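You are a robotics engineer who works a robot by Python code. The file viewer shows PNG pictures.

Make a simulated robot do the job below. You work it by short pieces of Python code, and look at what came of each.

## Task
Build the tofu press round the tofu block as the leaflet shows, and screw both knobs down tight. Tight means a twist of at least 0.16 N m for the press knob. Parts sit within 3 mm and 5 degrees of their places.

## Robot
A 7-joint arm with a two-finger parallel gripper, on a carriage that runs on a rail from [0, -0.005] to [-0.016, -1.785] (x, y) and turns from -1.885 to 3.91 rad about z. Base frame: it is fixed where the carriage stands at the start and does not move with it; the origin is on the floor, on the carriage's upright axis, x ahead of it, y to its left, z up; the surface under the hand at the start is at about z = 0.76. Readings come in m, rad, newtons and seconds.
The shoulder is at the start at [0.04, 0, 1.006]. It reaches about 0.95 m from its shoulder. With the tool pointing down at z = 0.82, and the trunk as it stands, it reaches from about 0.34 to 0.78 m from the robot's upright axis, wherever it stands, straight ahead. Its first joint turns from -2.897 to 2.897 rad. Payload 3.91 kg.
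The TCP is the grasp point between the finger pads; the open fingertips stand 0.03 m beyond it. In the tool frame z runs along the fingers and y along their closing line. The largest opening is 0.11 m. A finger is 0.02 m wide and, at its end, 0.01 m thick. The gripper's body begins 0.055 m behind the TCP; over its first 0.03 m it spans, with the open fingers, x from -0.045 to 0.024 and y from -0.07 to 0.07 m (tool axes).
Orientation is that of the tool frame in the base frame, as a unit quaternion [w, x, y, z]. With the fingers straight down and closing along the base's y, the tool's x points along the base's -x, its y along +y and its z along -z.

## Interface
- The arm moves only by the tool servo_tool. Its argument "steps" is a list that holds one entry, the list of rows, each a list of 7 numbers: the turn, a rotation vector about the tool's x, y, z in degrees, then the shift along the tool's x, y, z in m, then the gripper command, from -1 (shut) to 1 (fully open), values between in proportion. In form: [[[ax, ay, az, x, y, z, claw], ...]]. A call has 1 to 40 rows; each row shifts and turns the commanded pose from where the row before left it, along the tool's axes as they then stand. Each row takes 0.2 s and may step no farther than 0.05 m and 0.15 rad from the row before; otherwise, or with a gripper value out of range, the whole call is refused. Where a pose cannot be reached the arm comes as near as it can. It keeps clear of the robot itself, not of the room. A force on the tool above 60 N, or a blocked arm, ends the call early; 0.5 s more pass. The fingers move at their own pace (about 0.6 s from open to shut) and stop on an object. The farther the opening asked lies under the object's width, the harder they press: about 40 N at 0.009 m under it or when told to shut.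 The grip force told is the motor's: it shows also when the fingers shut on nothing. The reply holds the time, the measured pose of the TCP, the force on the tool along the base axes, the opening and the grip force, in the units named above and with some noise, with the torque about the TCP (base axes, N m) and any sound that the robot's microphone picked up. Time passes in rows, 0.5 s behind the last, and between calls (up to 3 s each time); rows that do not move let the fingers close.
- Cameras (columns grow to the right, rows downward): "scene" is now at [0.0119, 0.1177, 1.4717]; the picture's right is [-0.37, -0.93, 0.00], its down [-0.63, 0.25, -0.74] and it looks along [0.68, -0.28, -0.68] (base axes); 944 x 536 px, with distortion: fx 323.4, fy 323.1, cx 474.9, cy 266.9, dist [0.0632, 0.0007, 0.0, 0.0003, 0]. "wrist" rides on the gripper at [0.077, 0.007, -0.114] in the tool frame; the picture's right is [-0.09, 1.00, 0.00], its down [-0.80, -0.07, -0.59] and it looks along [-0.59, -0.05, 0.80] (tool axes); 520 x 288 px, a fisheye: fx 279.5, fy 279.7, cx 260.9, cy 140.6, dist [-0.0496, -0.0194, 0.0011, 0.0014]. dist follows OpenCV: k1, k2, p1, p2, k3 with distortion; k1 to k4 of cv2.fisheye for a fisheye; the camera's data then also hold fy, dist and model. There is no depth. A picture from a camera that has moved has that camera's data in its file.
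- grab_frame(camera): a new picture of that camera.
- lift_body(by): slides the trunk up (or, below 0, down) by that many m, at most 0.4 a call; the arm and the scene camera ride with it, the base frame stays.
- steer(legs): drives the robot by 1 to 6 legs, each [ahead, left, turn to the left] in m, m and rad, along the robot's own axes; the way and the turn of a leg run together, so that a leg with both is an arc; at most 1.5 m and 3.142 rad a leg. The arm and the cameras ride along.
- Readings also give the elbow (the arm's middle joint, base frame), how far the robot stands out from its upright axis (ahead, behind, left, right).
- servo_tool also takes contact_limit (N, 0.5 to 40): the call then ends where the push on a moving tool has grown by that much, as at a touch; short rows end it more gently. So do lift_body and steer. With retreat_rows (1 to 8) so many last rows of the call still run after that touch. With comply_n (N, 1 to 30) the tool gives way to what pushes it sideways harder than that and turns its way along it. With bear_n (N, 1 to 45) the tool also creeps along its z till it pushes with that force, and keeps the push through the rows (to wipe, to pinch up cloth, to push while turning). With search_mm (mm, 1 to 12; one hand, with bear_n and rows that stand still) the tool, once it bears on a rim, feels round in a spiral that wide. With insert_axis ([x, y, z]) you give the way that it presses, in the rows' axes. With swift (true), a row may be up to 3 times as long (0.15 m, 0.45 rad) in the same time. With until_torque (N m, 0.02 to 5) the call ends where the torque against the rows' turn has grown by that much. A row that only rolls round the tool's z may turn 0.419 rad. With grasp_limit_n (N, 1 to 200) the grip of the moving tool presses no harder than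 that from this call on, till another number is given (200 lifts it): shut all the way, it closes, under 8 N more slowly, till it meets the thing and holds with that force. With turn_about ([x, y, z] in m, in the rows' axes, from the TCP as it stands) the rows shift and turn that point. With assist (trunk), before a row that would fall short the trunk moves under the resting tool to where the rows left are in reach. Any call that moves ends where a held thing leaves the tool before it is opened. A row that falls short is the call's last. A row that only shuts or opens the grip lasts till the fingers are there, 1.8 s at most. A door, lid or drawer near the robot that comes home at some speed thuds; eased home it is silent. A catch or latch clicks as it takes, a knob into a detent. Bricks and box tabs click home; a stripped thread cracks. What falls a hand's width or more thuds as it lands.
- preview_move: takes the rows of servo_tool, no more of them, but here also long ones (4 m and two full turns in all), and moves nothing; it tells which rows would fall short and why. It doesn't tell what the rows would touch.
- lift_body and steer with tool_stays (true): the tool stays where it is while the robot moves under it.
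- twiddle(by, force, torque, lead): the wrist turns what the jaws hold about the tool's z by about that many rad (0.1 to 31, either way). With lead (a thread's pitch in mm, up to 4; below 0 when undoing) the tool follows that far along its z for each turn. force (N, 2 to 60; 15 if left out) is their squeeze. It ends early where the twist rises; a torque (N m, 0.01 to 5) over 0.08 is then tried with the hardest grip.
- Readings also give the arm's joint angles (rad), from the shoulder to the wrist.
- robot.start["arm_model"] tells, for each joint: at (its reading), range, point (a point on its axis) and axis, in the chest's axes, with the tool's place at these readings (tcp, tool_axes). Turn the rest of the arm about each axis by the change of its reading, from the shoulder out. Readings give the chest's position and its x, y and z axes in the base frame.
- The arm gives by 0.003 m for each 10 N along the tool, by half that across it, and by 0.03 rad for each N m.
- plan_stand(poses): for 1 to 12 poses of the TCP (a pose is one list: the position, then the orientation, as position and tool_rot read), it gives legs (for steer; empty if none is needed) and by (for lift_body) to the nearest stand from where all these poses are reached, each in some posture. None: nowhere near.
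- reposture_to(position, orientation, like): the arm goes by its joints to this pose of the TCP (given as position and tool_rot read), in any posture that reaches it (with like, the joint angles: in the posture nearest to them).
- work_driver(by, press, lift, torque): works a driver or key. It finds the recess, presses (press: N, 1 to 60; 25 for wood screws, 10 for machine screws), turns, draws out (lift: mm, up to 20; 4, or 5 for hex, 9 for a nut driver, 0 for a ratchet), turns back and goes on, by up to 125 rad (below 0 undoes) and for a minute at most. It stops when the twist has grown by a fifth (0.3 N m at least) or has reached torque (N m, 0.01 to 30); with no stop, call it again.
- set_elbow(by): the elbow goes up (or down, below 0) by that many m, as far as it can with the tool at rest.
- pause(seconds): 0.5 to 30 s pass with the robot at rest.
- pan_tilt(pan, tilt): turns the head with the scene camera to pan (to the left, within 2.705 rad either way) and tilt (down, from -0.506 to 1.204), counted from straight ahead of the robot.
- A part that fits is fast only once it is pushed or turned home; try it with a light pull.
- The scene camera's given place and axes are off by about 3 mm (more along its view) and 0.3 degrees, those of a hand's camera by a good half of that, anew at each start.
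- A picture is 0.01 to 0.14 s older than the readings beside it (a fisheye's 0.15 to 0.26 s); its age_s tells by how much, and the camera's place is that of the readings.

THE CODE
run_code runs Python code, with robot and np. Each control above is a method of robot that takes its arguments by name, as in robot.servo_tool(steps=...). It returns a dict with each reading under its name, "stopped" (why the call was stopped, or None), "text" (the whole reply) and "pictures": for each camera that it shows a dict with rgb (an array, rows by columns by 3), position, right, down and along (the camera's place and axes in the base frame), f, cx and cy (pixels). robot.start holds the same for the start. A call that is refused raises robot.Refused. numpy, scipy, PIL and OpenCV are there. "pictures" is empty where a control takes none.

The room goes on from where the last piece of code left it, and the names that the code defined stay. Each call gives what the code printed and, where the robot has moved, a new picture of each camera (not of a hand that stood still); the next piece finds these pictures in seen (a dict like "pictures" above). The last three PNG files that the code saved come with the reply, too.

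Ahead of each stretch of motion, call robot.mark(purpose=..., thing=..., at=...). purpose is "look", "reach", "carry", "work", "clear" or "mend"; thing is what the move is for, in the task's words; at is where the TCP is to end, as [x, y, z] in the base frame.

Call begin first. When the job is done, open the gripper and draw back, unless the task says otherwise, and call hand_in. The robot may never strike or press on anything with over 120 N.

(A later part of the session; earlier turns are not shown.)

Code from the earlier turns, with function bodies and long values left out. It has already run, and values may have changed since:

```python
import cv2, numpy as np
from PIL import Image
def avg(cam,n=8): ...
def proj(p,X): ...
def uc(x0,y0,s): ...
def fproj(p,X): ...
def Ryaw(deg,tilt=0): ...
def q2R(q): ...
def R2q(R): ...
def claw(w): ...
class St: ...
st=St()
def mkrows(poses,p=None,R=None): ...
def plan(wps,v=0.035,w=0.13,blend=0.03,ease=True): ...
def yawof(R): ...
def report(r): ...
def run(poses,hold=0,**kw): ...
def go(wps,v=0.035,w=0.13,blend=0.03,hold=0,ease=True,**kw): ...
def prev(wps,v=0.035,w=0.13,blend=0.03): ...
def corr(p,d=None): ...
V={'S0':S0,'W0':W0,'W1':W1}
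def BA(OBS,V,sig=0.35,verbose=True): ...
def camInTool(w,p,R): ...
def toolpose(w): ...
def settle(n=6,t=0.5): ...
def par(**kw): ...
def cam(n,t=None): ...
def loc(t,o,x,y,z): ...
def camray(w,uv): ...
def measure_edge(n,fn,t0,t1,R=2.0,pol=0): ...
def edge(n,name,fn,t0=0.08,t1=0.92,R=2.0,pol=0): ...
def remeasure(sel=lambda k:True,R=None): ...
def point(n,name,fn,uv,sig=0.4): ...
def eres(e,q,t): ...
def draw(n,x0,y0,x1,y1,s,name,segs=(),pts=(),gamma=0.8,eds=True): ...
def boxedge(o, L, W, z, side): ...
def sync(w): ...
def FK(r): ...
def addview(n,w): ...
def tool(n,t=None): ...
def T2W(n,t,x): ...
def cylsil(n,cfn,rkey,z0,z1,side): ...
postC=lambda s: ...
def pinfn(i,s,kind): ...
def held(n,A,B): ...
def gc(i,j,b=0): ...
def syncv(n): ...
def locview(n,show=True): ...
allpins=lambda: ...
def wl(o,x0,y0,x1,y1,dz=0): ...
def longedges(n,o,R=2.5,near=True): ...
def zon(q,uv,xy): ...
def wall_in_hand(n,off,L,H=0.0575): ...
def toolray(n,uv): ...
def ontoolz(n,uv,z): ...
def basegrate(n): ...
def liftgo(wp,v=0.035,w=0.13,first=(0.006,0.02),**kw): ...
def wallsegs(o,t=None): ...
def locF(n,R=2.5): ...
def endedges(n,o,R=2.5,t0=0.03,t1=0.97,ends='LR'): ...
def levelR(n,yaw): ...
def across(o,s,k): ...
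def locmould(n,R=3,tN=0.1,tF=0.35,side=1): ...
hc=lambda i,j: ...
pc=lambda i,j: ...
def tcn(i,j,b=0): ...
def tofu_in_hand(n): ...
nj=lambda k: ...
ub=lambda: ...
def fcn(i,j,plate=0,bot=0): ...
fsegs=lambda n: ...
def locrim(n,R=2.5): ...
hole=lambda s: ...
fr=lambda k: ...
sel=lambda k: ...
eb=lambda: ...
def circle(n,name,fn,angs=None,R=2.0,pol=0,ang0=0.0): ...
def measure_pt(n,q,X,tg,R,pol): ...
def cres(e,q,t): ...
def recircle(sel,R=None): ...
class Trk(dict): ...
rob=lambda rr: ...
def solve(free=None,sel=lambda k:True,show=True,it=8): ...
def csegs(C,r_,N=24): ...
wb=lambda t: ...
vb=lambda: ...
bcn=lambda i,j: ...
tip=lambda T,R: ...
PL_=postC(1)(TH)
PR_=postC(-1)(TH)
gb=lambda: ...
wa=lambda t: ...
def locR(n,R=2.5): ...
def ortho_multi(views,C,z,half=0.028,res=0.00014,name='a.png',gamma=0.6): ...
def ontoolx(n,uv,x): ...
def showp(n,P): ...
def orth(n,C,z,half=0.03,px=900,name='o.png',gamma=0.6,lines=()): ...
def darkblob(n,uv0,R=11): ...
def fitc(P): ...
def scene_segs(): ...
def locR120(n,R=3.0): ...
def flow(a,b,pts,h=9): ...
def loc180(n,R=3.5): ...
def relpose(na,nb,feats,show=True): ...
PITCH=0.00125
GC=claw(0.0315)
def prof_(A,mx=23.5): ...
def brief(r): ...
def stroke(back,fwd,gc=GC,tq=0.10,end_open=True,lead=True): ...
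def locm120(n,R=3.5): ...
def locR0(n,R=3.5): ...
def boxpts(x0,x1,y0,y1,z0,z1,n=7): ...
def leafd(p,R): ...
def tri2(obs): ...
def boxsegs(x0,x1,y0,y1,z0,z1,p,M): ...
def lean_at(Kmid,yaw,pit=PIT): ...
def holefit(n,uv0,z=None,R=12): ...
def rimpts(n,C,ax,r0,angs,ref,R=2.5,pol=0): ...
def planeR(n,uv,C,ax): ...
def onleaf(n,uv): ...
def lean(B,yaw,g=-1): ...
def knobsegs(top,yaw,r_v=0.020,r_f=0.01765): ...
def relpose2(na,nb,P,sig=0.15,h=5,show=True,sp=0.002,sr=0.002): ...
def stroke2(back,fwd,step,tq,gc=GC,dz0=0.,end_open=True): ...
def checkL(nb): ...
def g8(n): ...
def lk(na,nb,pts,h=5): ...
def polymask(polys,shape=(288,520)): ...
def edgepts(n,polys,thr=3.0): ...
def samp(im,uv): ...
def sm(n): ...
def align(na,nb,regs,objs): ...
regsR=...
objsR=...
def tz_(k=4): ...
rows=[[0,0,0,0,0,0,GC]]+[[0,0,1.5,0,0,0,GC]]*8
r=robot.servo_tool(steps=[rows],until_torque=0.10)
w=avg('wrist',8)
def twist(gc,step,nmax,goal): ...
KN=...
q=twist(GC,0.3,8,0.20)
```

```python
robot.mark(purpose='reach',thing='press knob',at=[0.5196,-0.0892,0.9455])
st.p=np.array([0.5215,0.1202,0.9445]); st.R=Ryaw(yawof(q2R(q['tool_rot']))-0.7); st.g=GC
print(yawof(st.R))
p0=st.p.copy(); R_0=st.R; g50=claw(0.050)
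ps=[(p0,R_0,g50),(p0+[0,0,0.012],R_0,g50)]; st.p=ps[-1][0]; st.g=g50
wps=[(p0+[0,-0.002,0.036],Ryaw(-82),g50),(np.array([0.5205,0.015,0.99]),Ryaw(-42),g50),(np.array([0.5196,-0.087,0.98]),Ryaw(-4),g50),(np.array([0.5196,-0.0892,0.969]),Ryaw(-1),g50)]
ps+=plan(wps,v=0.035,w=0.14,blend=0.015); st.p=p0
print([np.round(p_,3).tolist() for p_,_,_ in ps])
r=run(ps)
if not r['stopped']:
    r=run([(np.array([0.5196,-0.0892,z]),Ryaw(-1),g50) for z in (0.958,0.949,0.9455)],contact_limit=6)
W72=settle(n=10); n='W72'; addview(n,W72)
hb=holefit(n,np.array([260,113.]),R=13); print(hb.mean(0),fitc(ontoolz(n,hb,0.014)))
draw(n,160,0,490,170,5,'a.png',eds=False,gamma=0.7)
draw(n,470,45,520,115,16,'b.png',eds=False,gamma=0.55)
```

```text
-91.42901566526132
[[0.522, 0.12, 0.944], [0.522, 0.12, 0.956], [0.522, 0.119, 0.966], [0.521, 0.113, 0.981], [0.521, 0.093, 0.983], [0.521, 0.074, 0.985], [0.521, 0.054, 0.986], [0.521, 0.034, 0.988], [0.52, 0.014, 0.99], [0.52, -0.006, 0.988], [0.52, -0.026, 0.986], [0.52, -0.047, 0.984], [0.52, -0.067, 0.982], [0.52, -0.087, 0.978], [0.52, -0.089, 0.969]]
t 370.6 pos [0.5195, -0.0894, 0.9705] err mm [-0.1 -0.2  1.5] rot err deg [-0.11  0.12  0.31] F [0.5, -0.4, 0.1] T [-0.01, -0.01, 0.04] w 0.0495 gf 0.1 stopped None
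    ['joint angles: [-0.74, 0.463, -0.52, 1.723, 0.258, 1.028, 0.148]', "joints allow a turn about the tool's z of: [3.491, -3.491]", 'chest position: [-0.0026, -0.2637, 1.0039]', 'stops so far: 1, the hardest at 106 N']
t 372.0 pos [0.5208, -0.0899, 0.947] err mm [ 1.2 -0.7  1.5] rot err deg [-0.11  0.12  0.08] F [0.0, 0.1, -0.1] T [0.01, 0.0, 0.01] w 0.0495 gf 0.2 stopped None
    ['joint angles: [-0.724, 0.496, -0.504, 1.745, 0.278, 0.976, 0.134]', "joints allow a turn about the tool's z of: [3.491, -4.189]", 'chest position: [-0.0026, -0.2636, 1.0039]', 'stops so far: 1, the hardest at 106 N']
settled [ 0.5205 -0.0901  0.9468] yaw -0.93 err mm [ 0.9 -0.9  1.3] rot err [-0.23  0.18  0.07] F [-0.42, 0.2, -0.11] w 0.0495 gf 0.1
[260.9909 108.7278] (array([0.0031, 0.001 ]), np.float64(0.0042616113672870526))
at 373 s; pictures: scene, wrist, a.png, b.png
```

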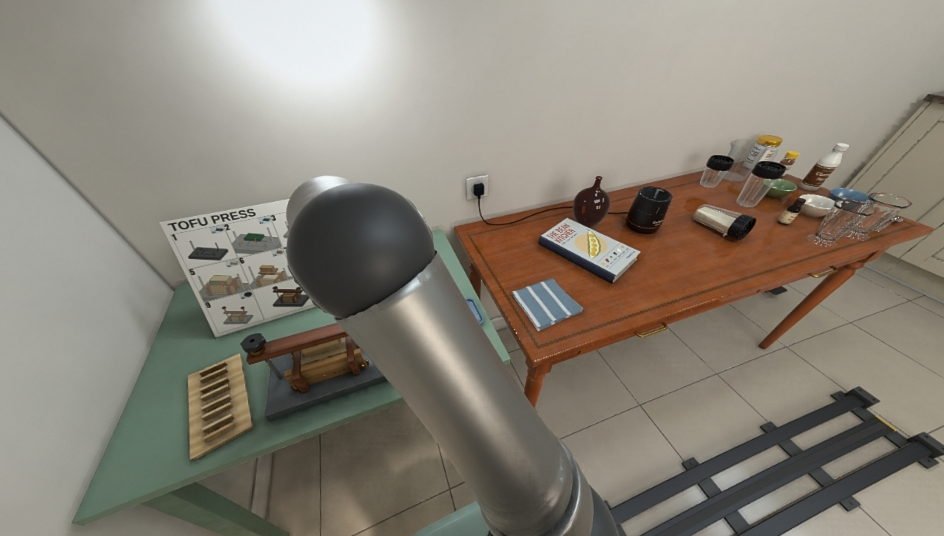

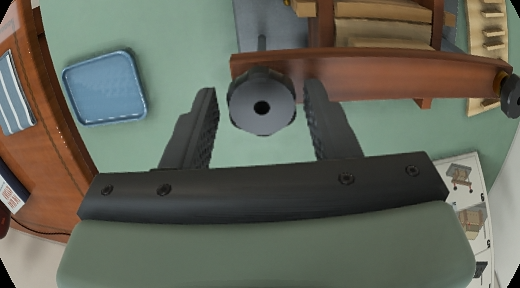

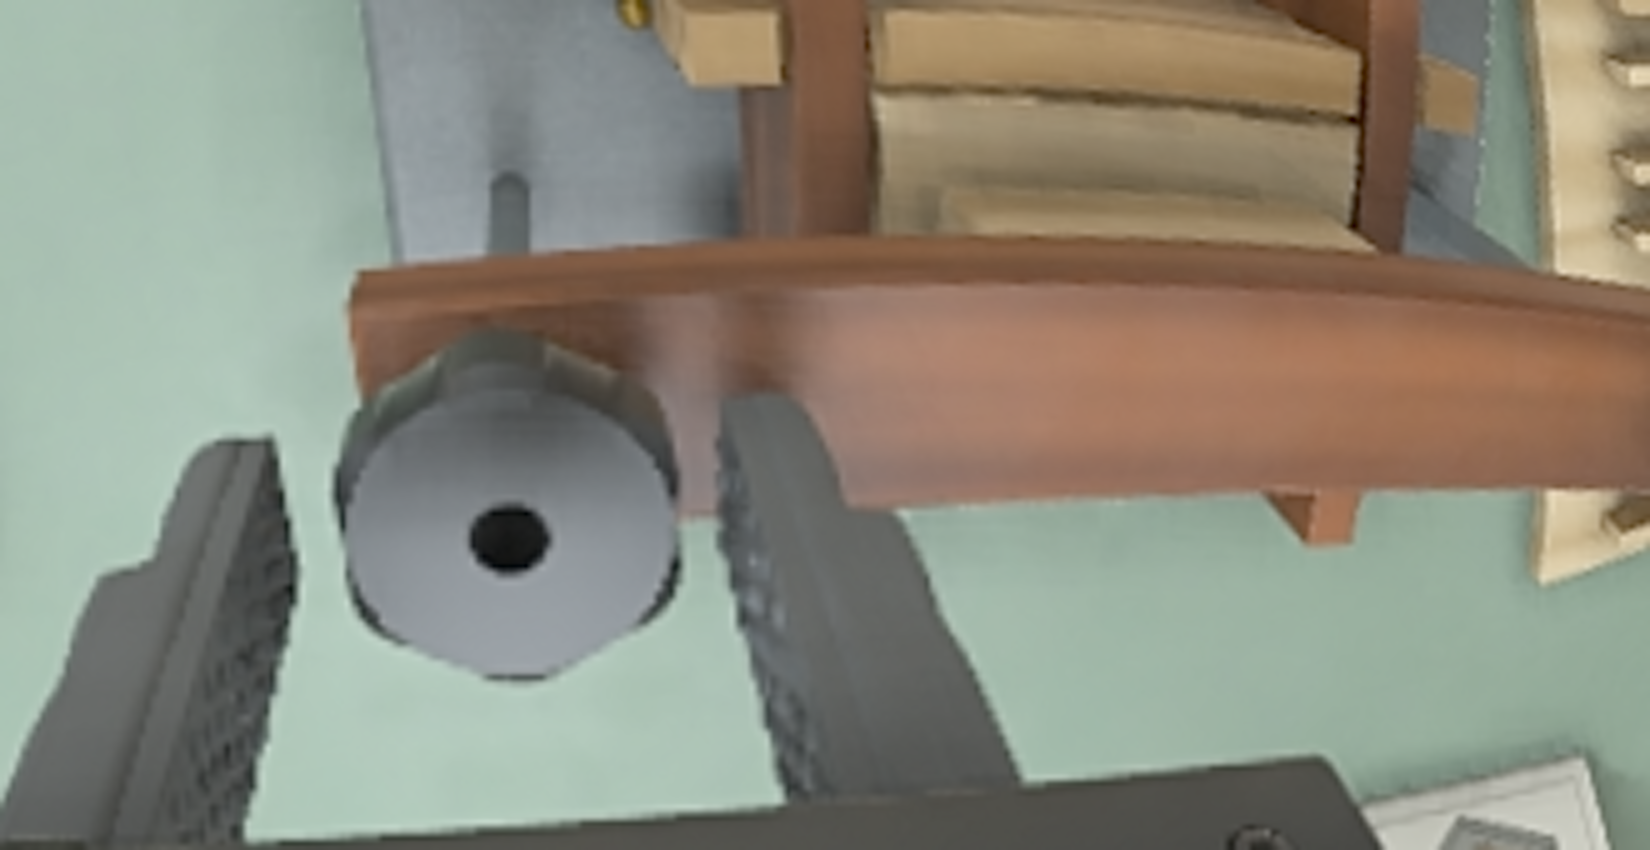

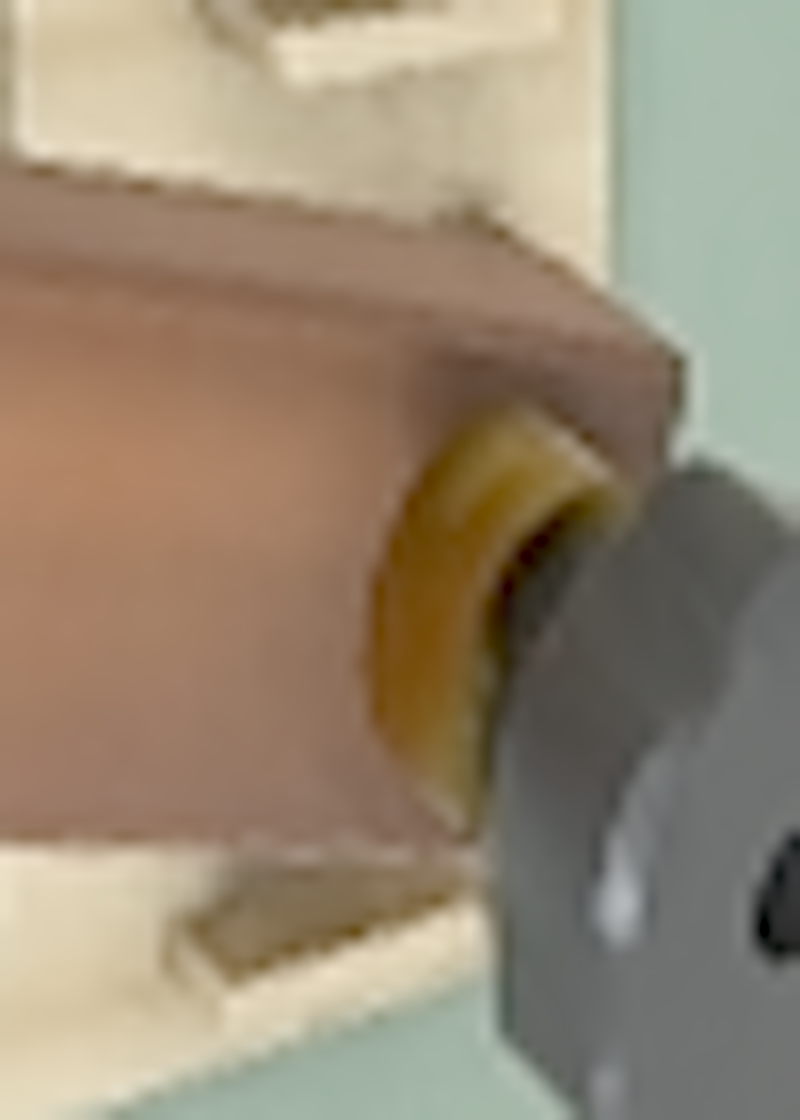

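```python
robot.mark(purpose='work',thing='press knob',at=[0.5196,-0.0892,0.9455])
r=robot.servo_tool(steps=[[[0,0,0,0.0013,0.0005,0.001,claw(0.042)],[0,0,0,0,0,0,claw(0.042)],[0,0,0,0,0,0,GC]]]); brief(r)
print(tz_(2))
q=twist(GC,0.3,7,0.20)
print(tz_(4))
```

```text
{'clock': 373.6, 'position': [0.5186, -0.0893, 0.9465], 'contact_force': [0.2, 0.5, 0.3], 'ft_torque': [0.02, 0.01, 0.0], 'gripper_width': 0.0359, 'grasp_force': 20.1, 'stopped': None} q7 0.138 yaw -0.9 []
(array([-0.03 ,  0.015, -0.02 ]), array([ 0.05, -0.12,  0.12]))
cmd 0.30 Tz 0.01 q7 0.138 w 0.0359 gf 19.7 Fz -0.3 []
cmd 0.60 Tz 0.08 q7 0.143 w 0.0359 gf 19.6 Fz 0.0 []
cmd 0.90 Tz 0.04 q7 0.148 w 0.0358 gf 19.8 Fz 0.9 []
cmd 1.20 Tz 0.02 q7 0.15 w 0.0358 gf 19.8 Fz 0.1 []
cmd 1.50 Tz 0.05 q7 0.157 w 0.0358 gf 19.0 Fz -0.7 []
cmd 1.80 Tz 0.03 q7 0.164 w 0.0358 gf 18.7 Fz 2.4 []
cmd 2.10 Tz 0.04 q7 0.166 w 0.0355 gf 18.6 Fz 2.1 []
(array([-0.008, -0.01 ,  0.038]), array([-0.17, -0.04,  2.59]))
at 379 s; pictures: scene, wrist
```

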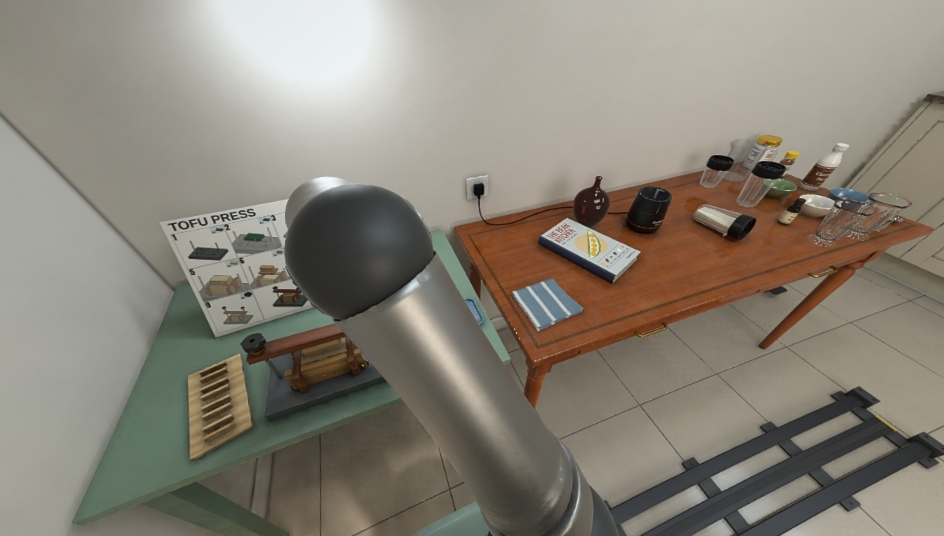

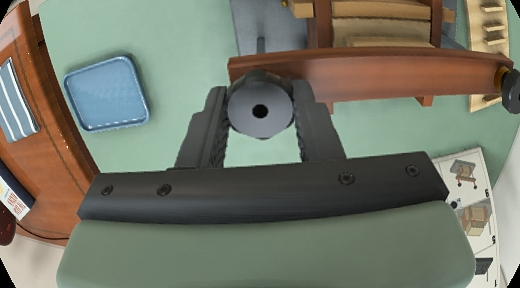

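```python
w=avg('wrist',8); w['tp'],w['tR']=toolpose(w); W73=w; addview('W73',w)
A=[1.0]*6+[2.0]*30
r=robot.servo_tool(steps=[[[0,0,a,0,0,PITCH*a/360,GC] for a in A]],until_torque=0.12); print(r['text'])
W74=settle(n=8); addview('W74',W74)
draw('W73',205,50,315,160,8,'a.png',eds=False,gamma=0.7); draw('W74',205,50,315,160,8,'b.png',eds=False,gamma=0.7)
```

```text
clock: 380.8
position: [0.5191, -0.0895, 0.9464]
tool_rot: [0.002, 0.07, 0.998, -0.002]
contact_force: [-0.7, -0.1, -0.2]
ft_torque: [0.0, -0.02, -0.15]
gripper_width: 0.0346
grasp_force: 15.4
joint angles: [-0.747, 0.497, -0.529, 1.754, 0.291, 0.97, 0.251]
elbow: [0.2033, -0.1322, 1.3251]
joints allow a turn about the tool's z of: [3.316, -4.363]
trunk travel left (down, up): [-0.45, 0.14]
robot x, y, heading: [-0.0034, -0.2641, 0.002]
stands out: [0.57, 0.209, 0.47, 1.733]
chest position: [-0.0027, -0.2637, 1.0039]
chest axes: [[1.0, 0.0038, 0.0], [-0.0038, 1.0, 0.0], [0.0, 0.0, 1.0]]
head pan, tilt: [-0.384, 0.742]
stops so far: 1, the hardest at 106 N
stopped in row 7: the torque grew by the amount asked; the commanded pose is now the measured one
settled [ 0.5192 -0.0915  0.945 ] yaw -8.08 err mm [-0.4 -2.3 -0.5] rot err [-0.24 -0.15 -7.08] F [-0.3, 0.3, 0.42] w 0.0346 gf 15.2
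at 381 s; pictures: scene, wrist, a.png, b.png
```

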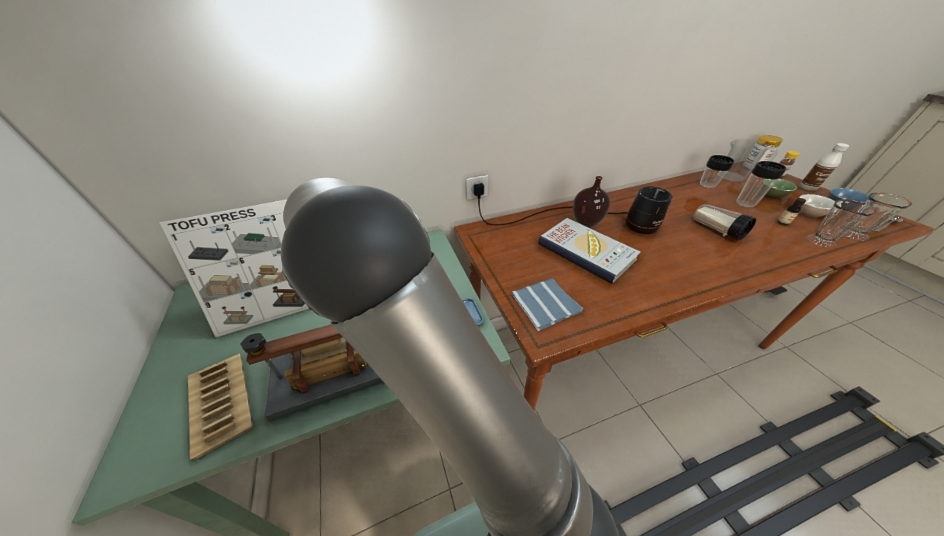

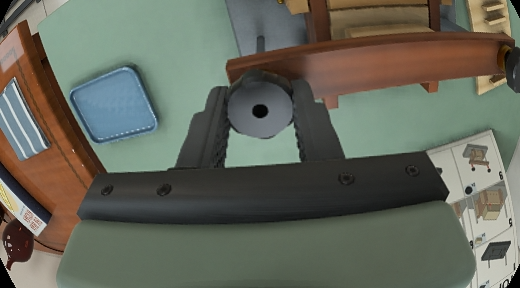

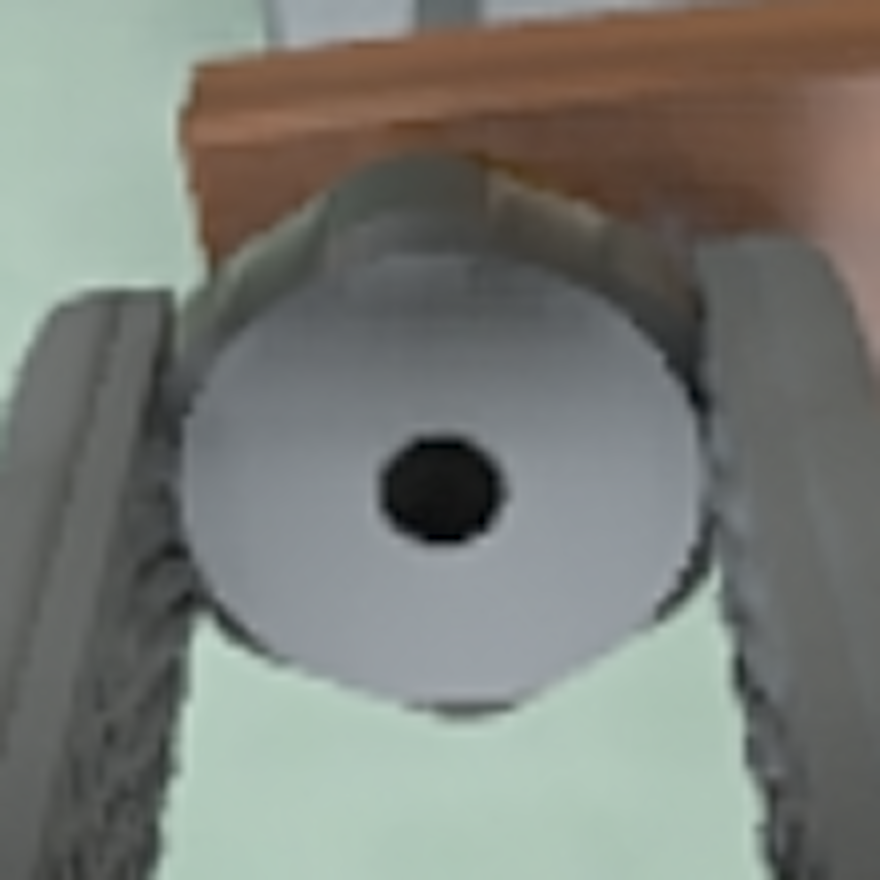

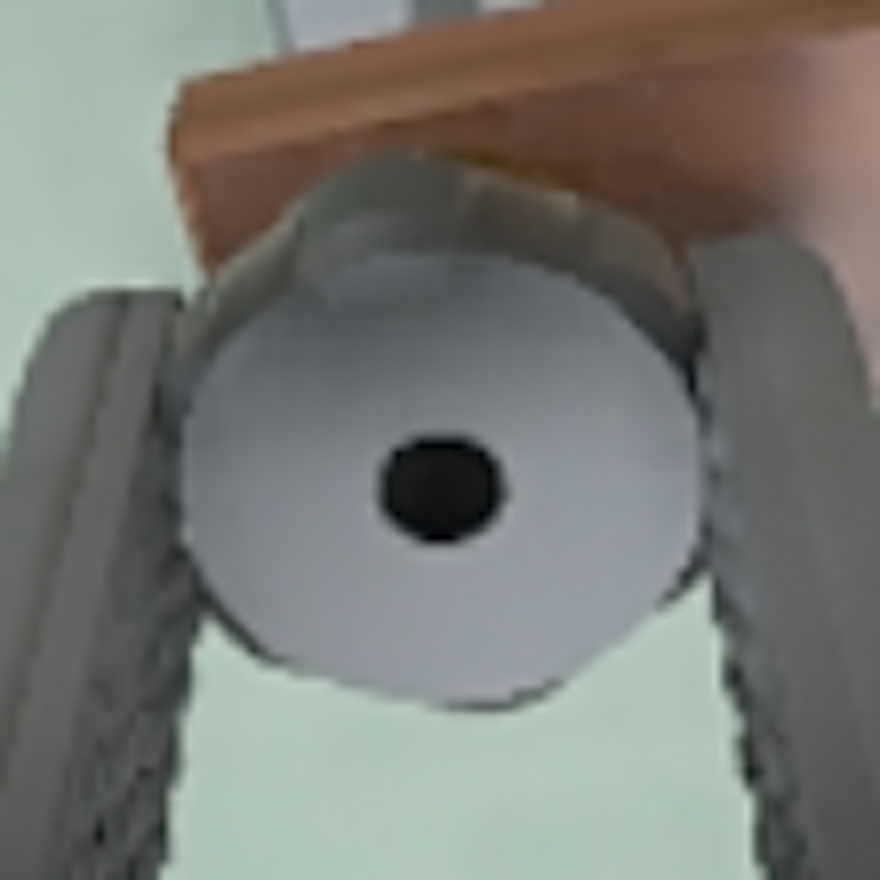

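```python
q=twist(GC,0.3,10,0.20)
print(tz_(4))
w=avg('wrist',8); w['tp'],w['tR']=toolpose(w); W75=w; addview('W75',w)
draw('W75',205,50,315,160,8,'a.png',eds=False,gamma=0.7)
```

```text
cmd 0.30 Tz -0.01 q7 0.251 w 0.0346 gf 14.4 Fz 0.3 []
cmd 0.60 Tz -0.04 q7 0.251 w 0.0346 gf 14.8 Fz 0.5 []
cmd 0.90 Tz 0.24 q7 0.255 w 0.0346 gf 15.3 Fz -1.6 []
(array([0.   , 0.008, 0.162]), array([ 0.13, -0.13,  0.03]))
at 384 s; pictures: scene, wrist, a.png
```

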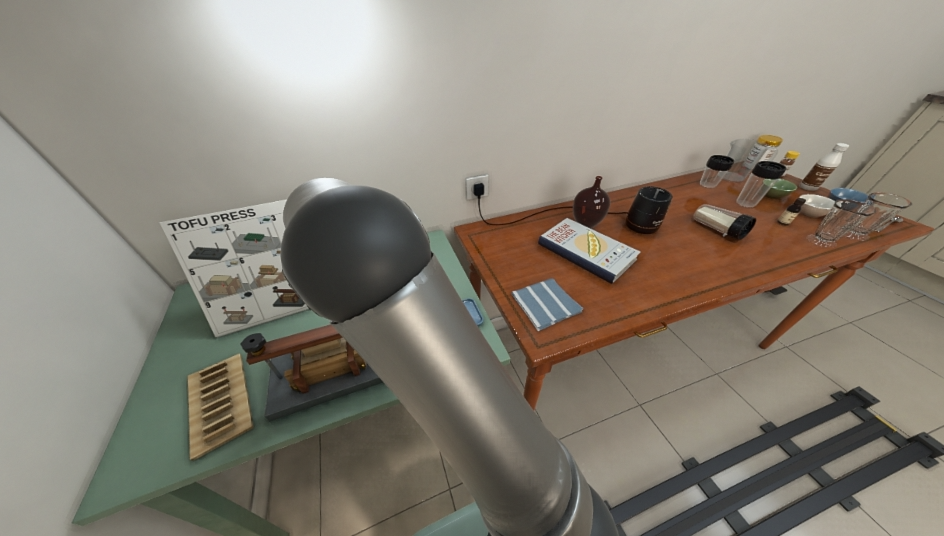

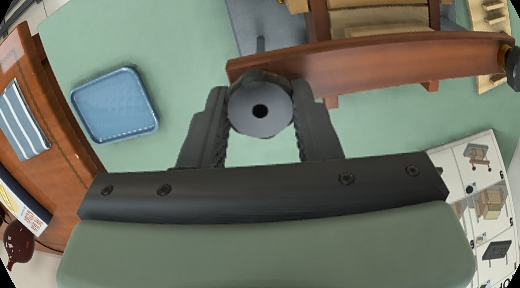

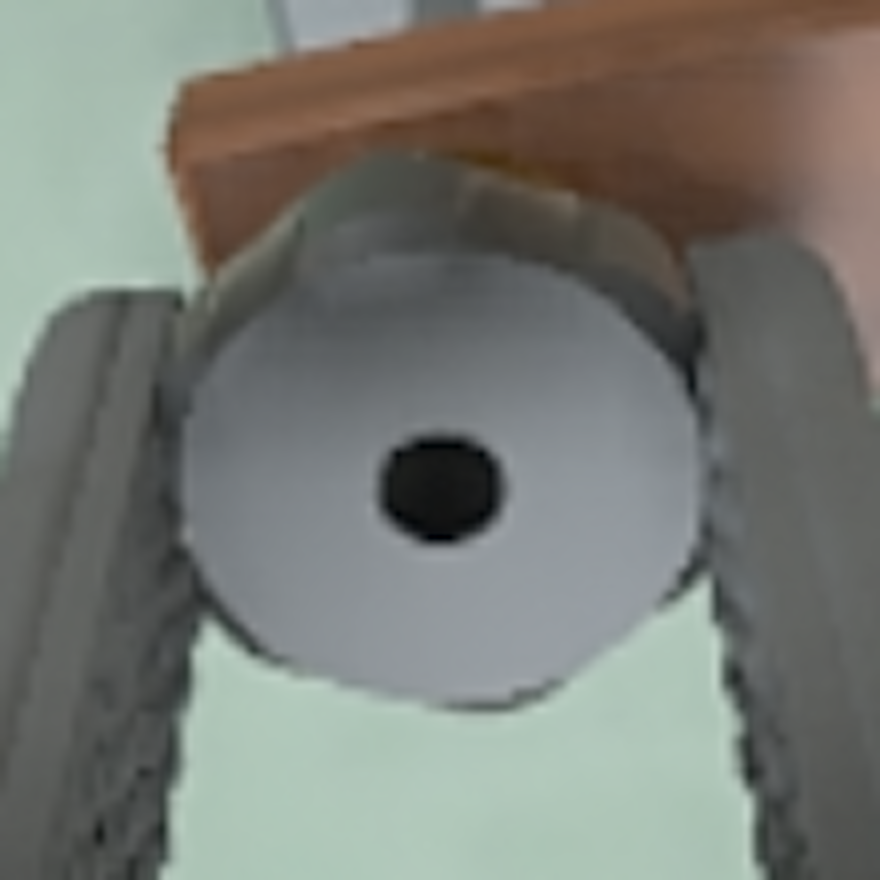

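```python
q=twist(GC,0.3,3,0.23)
print(tz_(4))
w=avg('wrist',8); w['tp'],w['tR']=toolpose(w); W76=w; addview('W76',w)
draw('W76',205,50,315,160,8,'a.png',eds=False,gamma=0.7)
```

```text
cmd 0.30 Tz 0.25 q7 0.257 w 0.0346 gf 14.9 Fz 0.6 []
(array([0.002, 0.008, 0.222]), array([ 0.25,  0.2 , -0.19]))
at 387 s; pictures: scene, wrist, a.png
```

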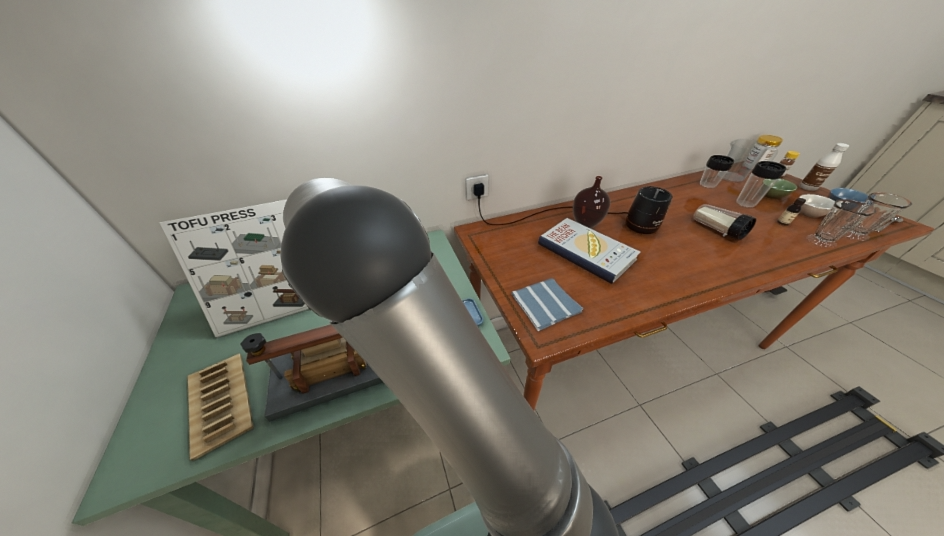

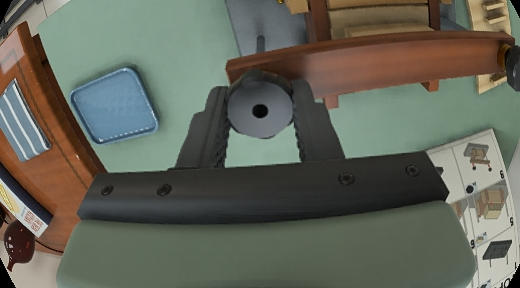

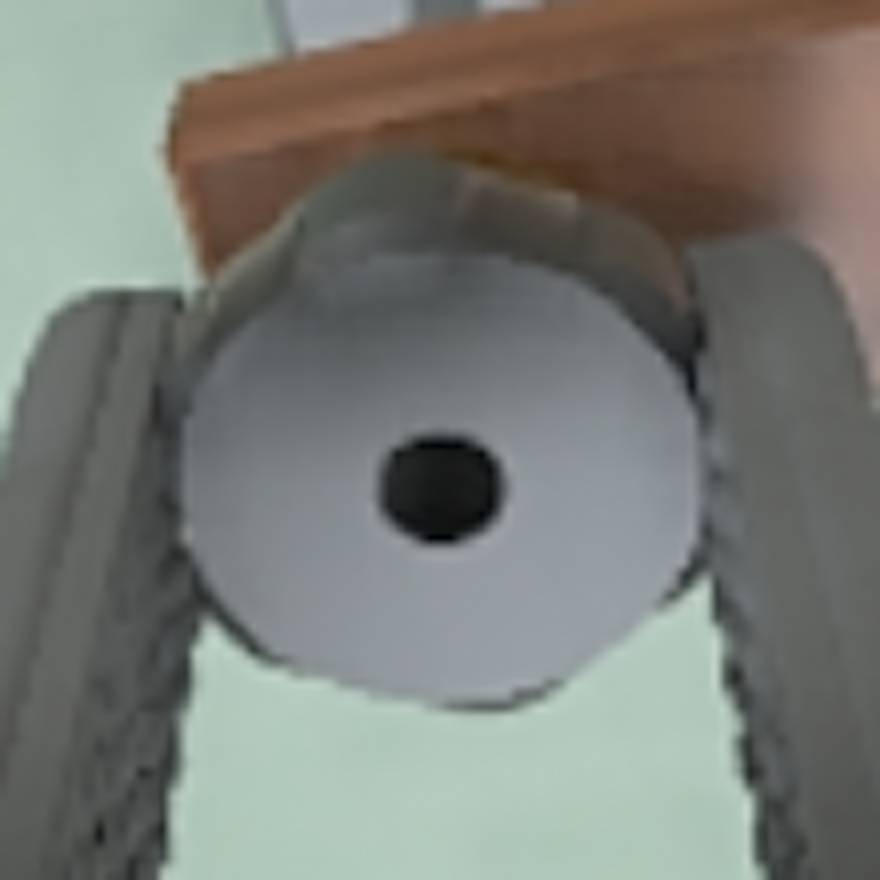

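```python
end=np.array([0.505,-0.295,0.99])
robot.mark(purpose='clear',thing='press knob',at=[float(x) for x in end])
st.p=np.array([0.5194,-0.0897,0.9458]); st.R=Ryaw(-9); 
p0=st.p.copy(); R_0=st.R; g6=claw(0.062)
ps=[(p0,R_0,g6),(p0+[0,0,0.013],R_0,g6)]; st.p=ps[-1][0]; st.g=g6
ps+=plan([(p0+[0,-0.002,0.045],Ryaw(-8),claw(0.075)),(np.array([0.512,-0.18,1.0]),Ryaw(-4),1.0),(end,Ryaw(0),1.0)],v=0.035,w=0.13,blend=0.015); st.p=p0
r=run(ps)
W77=settle(n=10); addview('W77',W77)
S77=avg('scene',12); addview('S77',S77)
Image.fromarray(np.uint8(np.clip(S77['rgb'],0,255))).resize((1888,1072),Image.LANCZOS).save('s.png')
draw('S77',230,290,400,425,9,'b.png',segs=scene_segs(),eds=False)
draw('W77',380,0,520,130,9,'a.png',eds=False,gamma=0.6)
```

```text
t 389.4 pos [0.5057, -0.2962, 0.9898] err mm [ 0.7 -1.2 -0.2] rot err deg [ 0.   -0.34  0.  ] F [-0.2, 0.3, -0.3] T [0.02, -0.03, 0.0] w 0.1097 gf 0.0 stopped None
    ['joint angles: [-0.438, 0.349, -0.623, 1.85, 0.237, 1.016, -0.279]', "joints allow a turn about the tool's z of: [4.014, -2.967]", 'chest position: [-0.0027, -0.2637, 1.0044]', 'stops so far: 1, the hardest at 106 N']
settled [ 0.5065 -0.2955  0.9911] yaw -0.04 err mm [ 1.5 -0.5  1.1] rot err [-0.05 -0.16 -0.04] F [-0.05, -0.1, 0.07] w 0.1097 gf 0.0
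at 390 s; pictures: scene, wrist, s.png, b.png, a.png
```

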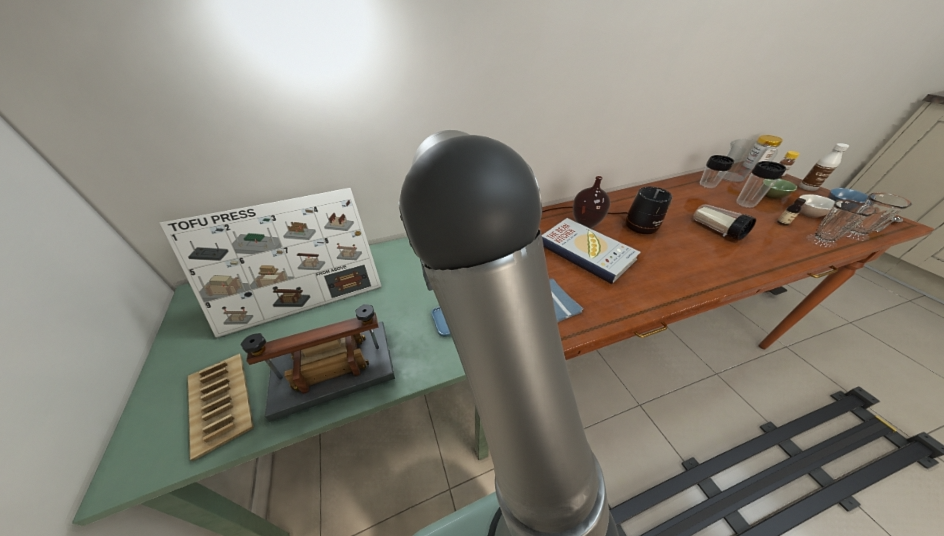

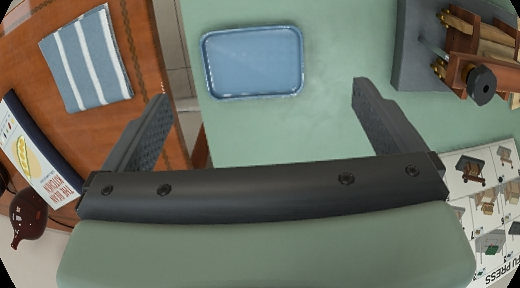

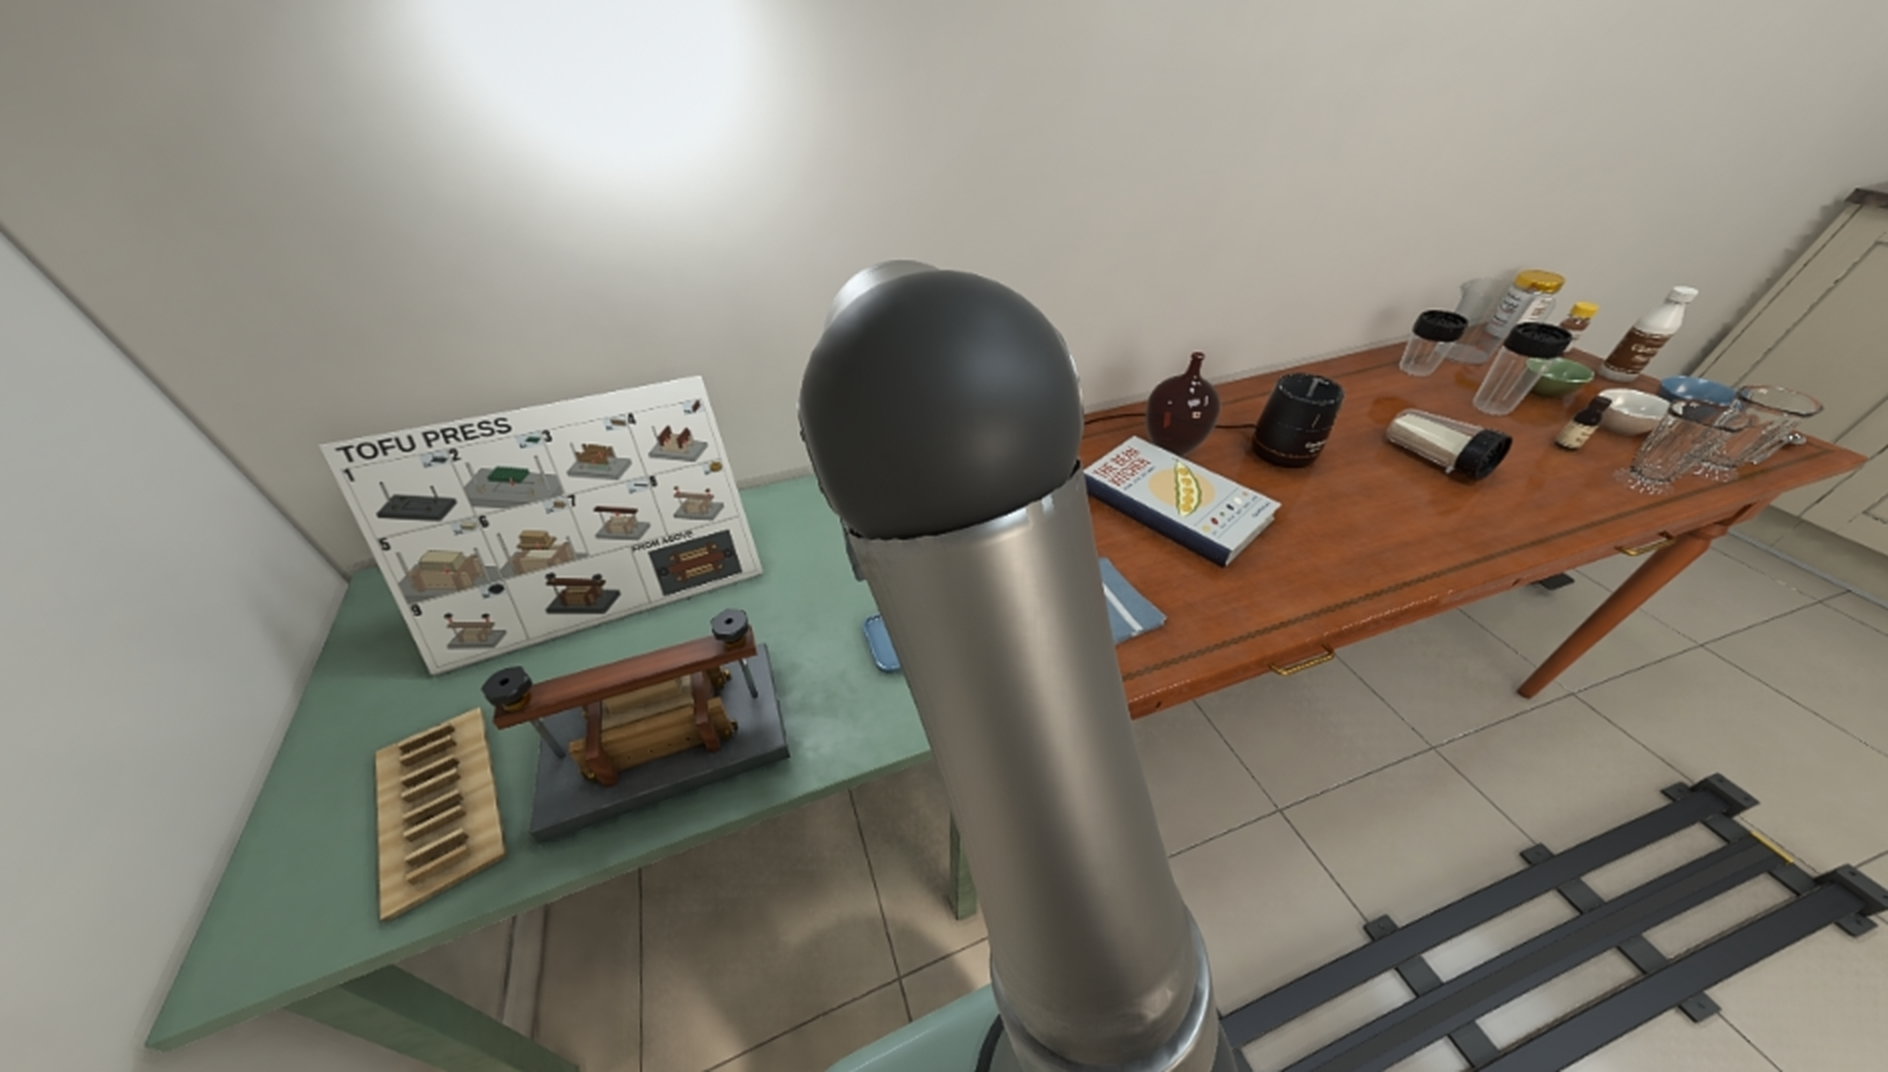

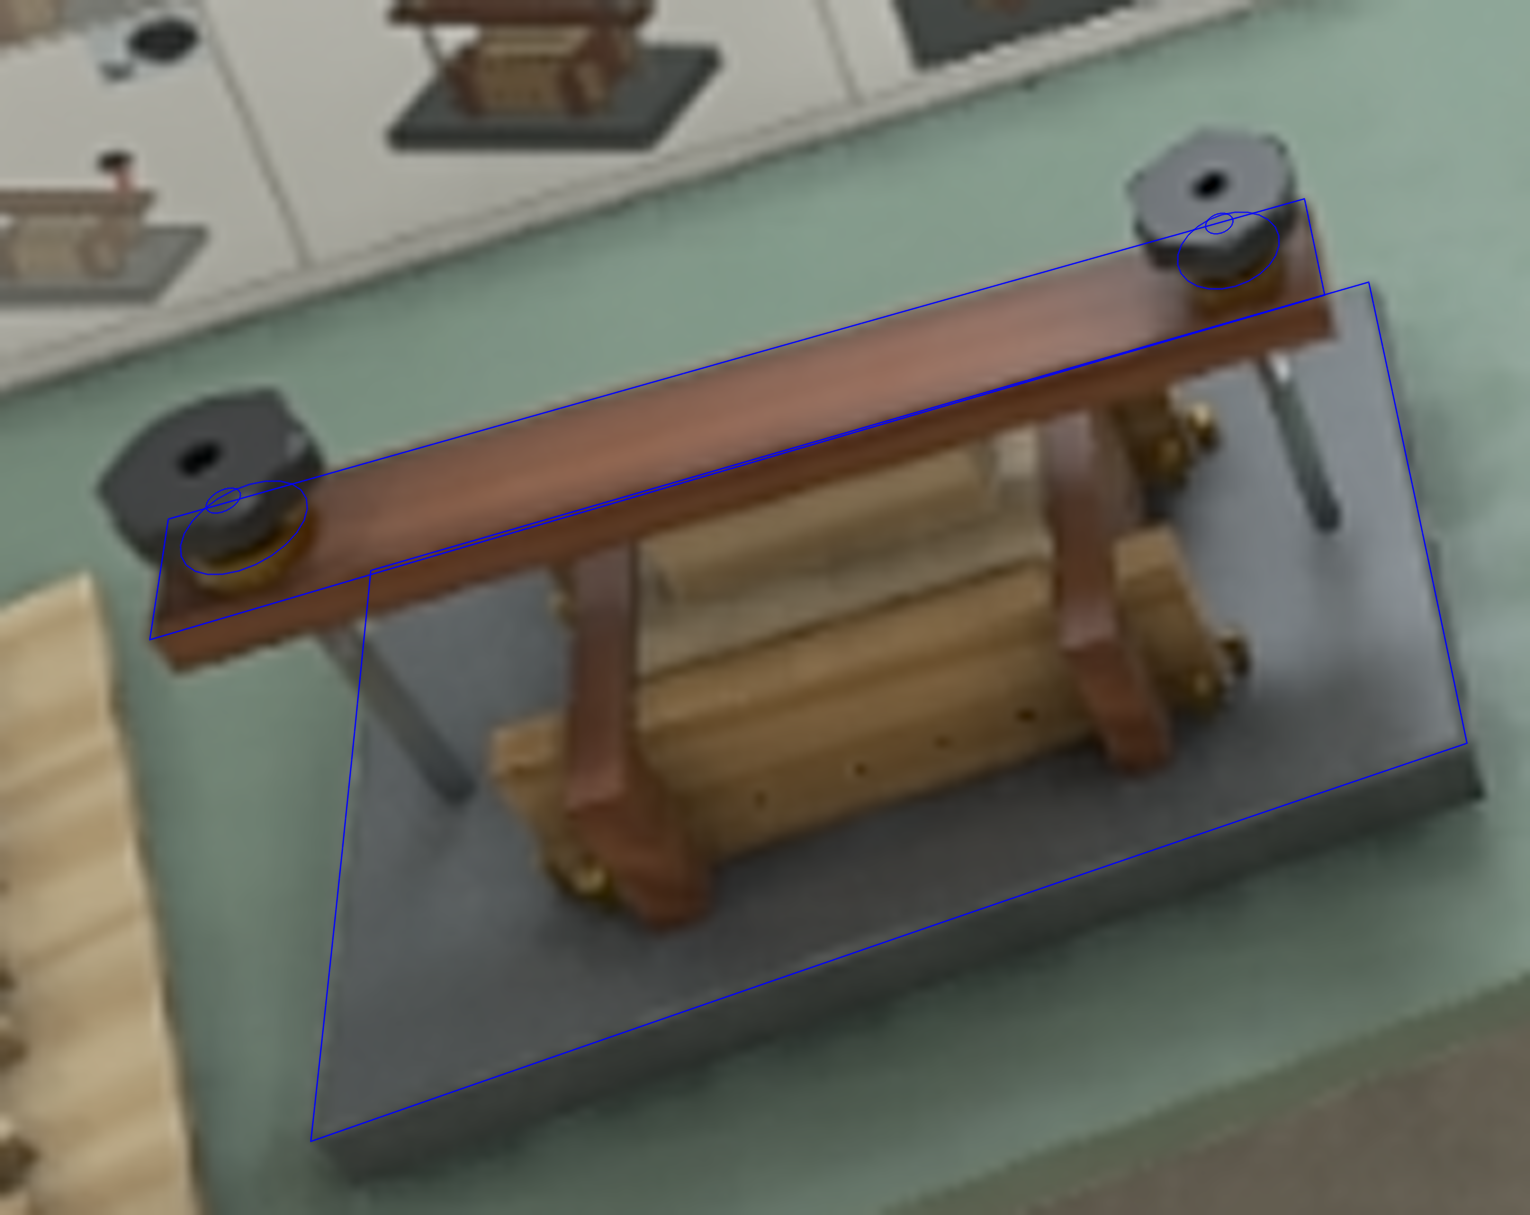

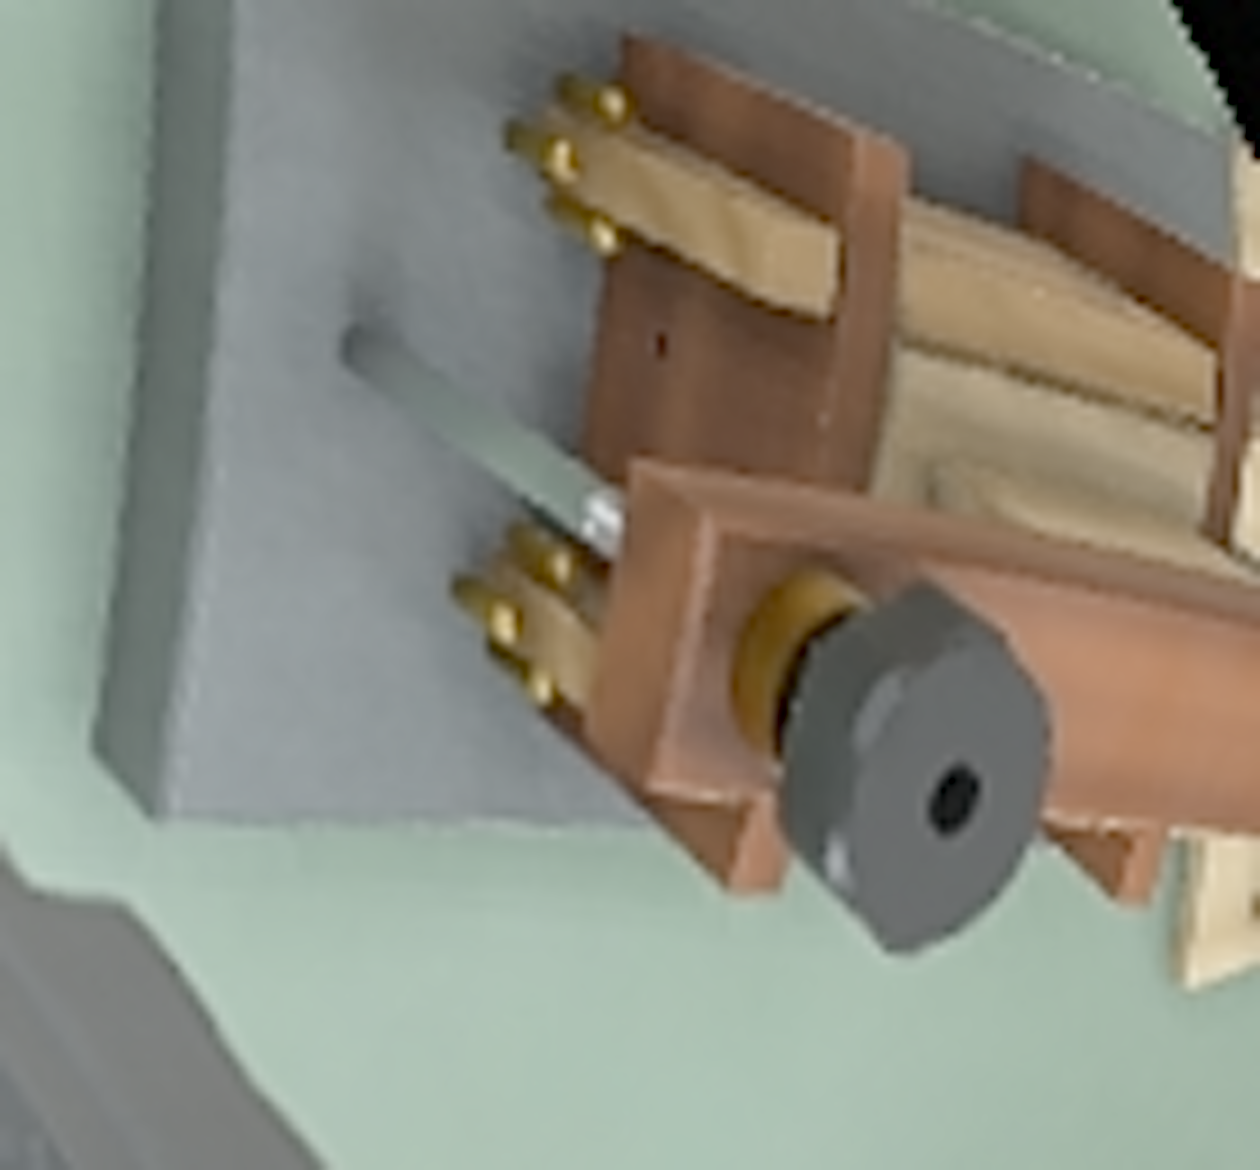

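```python
f77=uc(230,290,9); c=cam('S77')
for nm,uv,P_ in [('left',f77(198,457),PL_),('right',f77(1209,184),PR_)]:
    zs=np.arange(0.92,0.945,0.0002); e=[np.linalg.norm(proj(c,np.array([P_[0],P_[1],z]))[0]-np.ravel(uv)) for z in zs]
    print(nm,'knob top z %.4f'%zs[np.argmin(e)],'miss px %.2f'%min(e))
print('since before the knobs:',np.round(lk('S48','S77',[(267,414),(392,376),(250,362),(377,326),(295,386),(351,361),(381,286),(351,189),(240,355),(191,458)],4),2).tolist())
Image.fromarray(np.uint8(np.clip(V['S0']['rgb'],0,255))).resize((1888,1072),Image.LANCZOS).save('s0.png')
```

```text
left knob top z 0.9332 miss px 0.82
right knob top z 0.9330 miss px 0.42
since before the knobs: [[-0.79, -0.05], [-0.36, 0.62], [-0.64, -0.0], [-0.06, -0.09], [-0.42, 0.16], [-0.45, 0.26], [-0.39, -0.19], [-0.34, -0.08], [-0.37, -0.0], [-0.56, 0.1]]
at 390 s; pictures: s0.png
```

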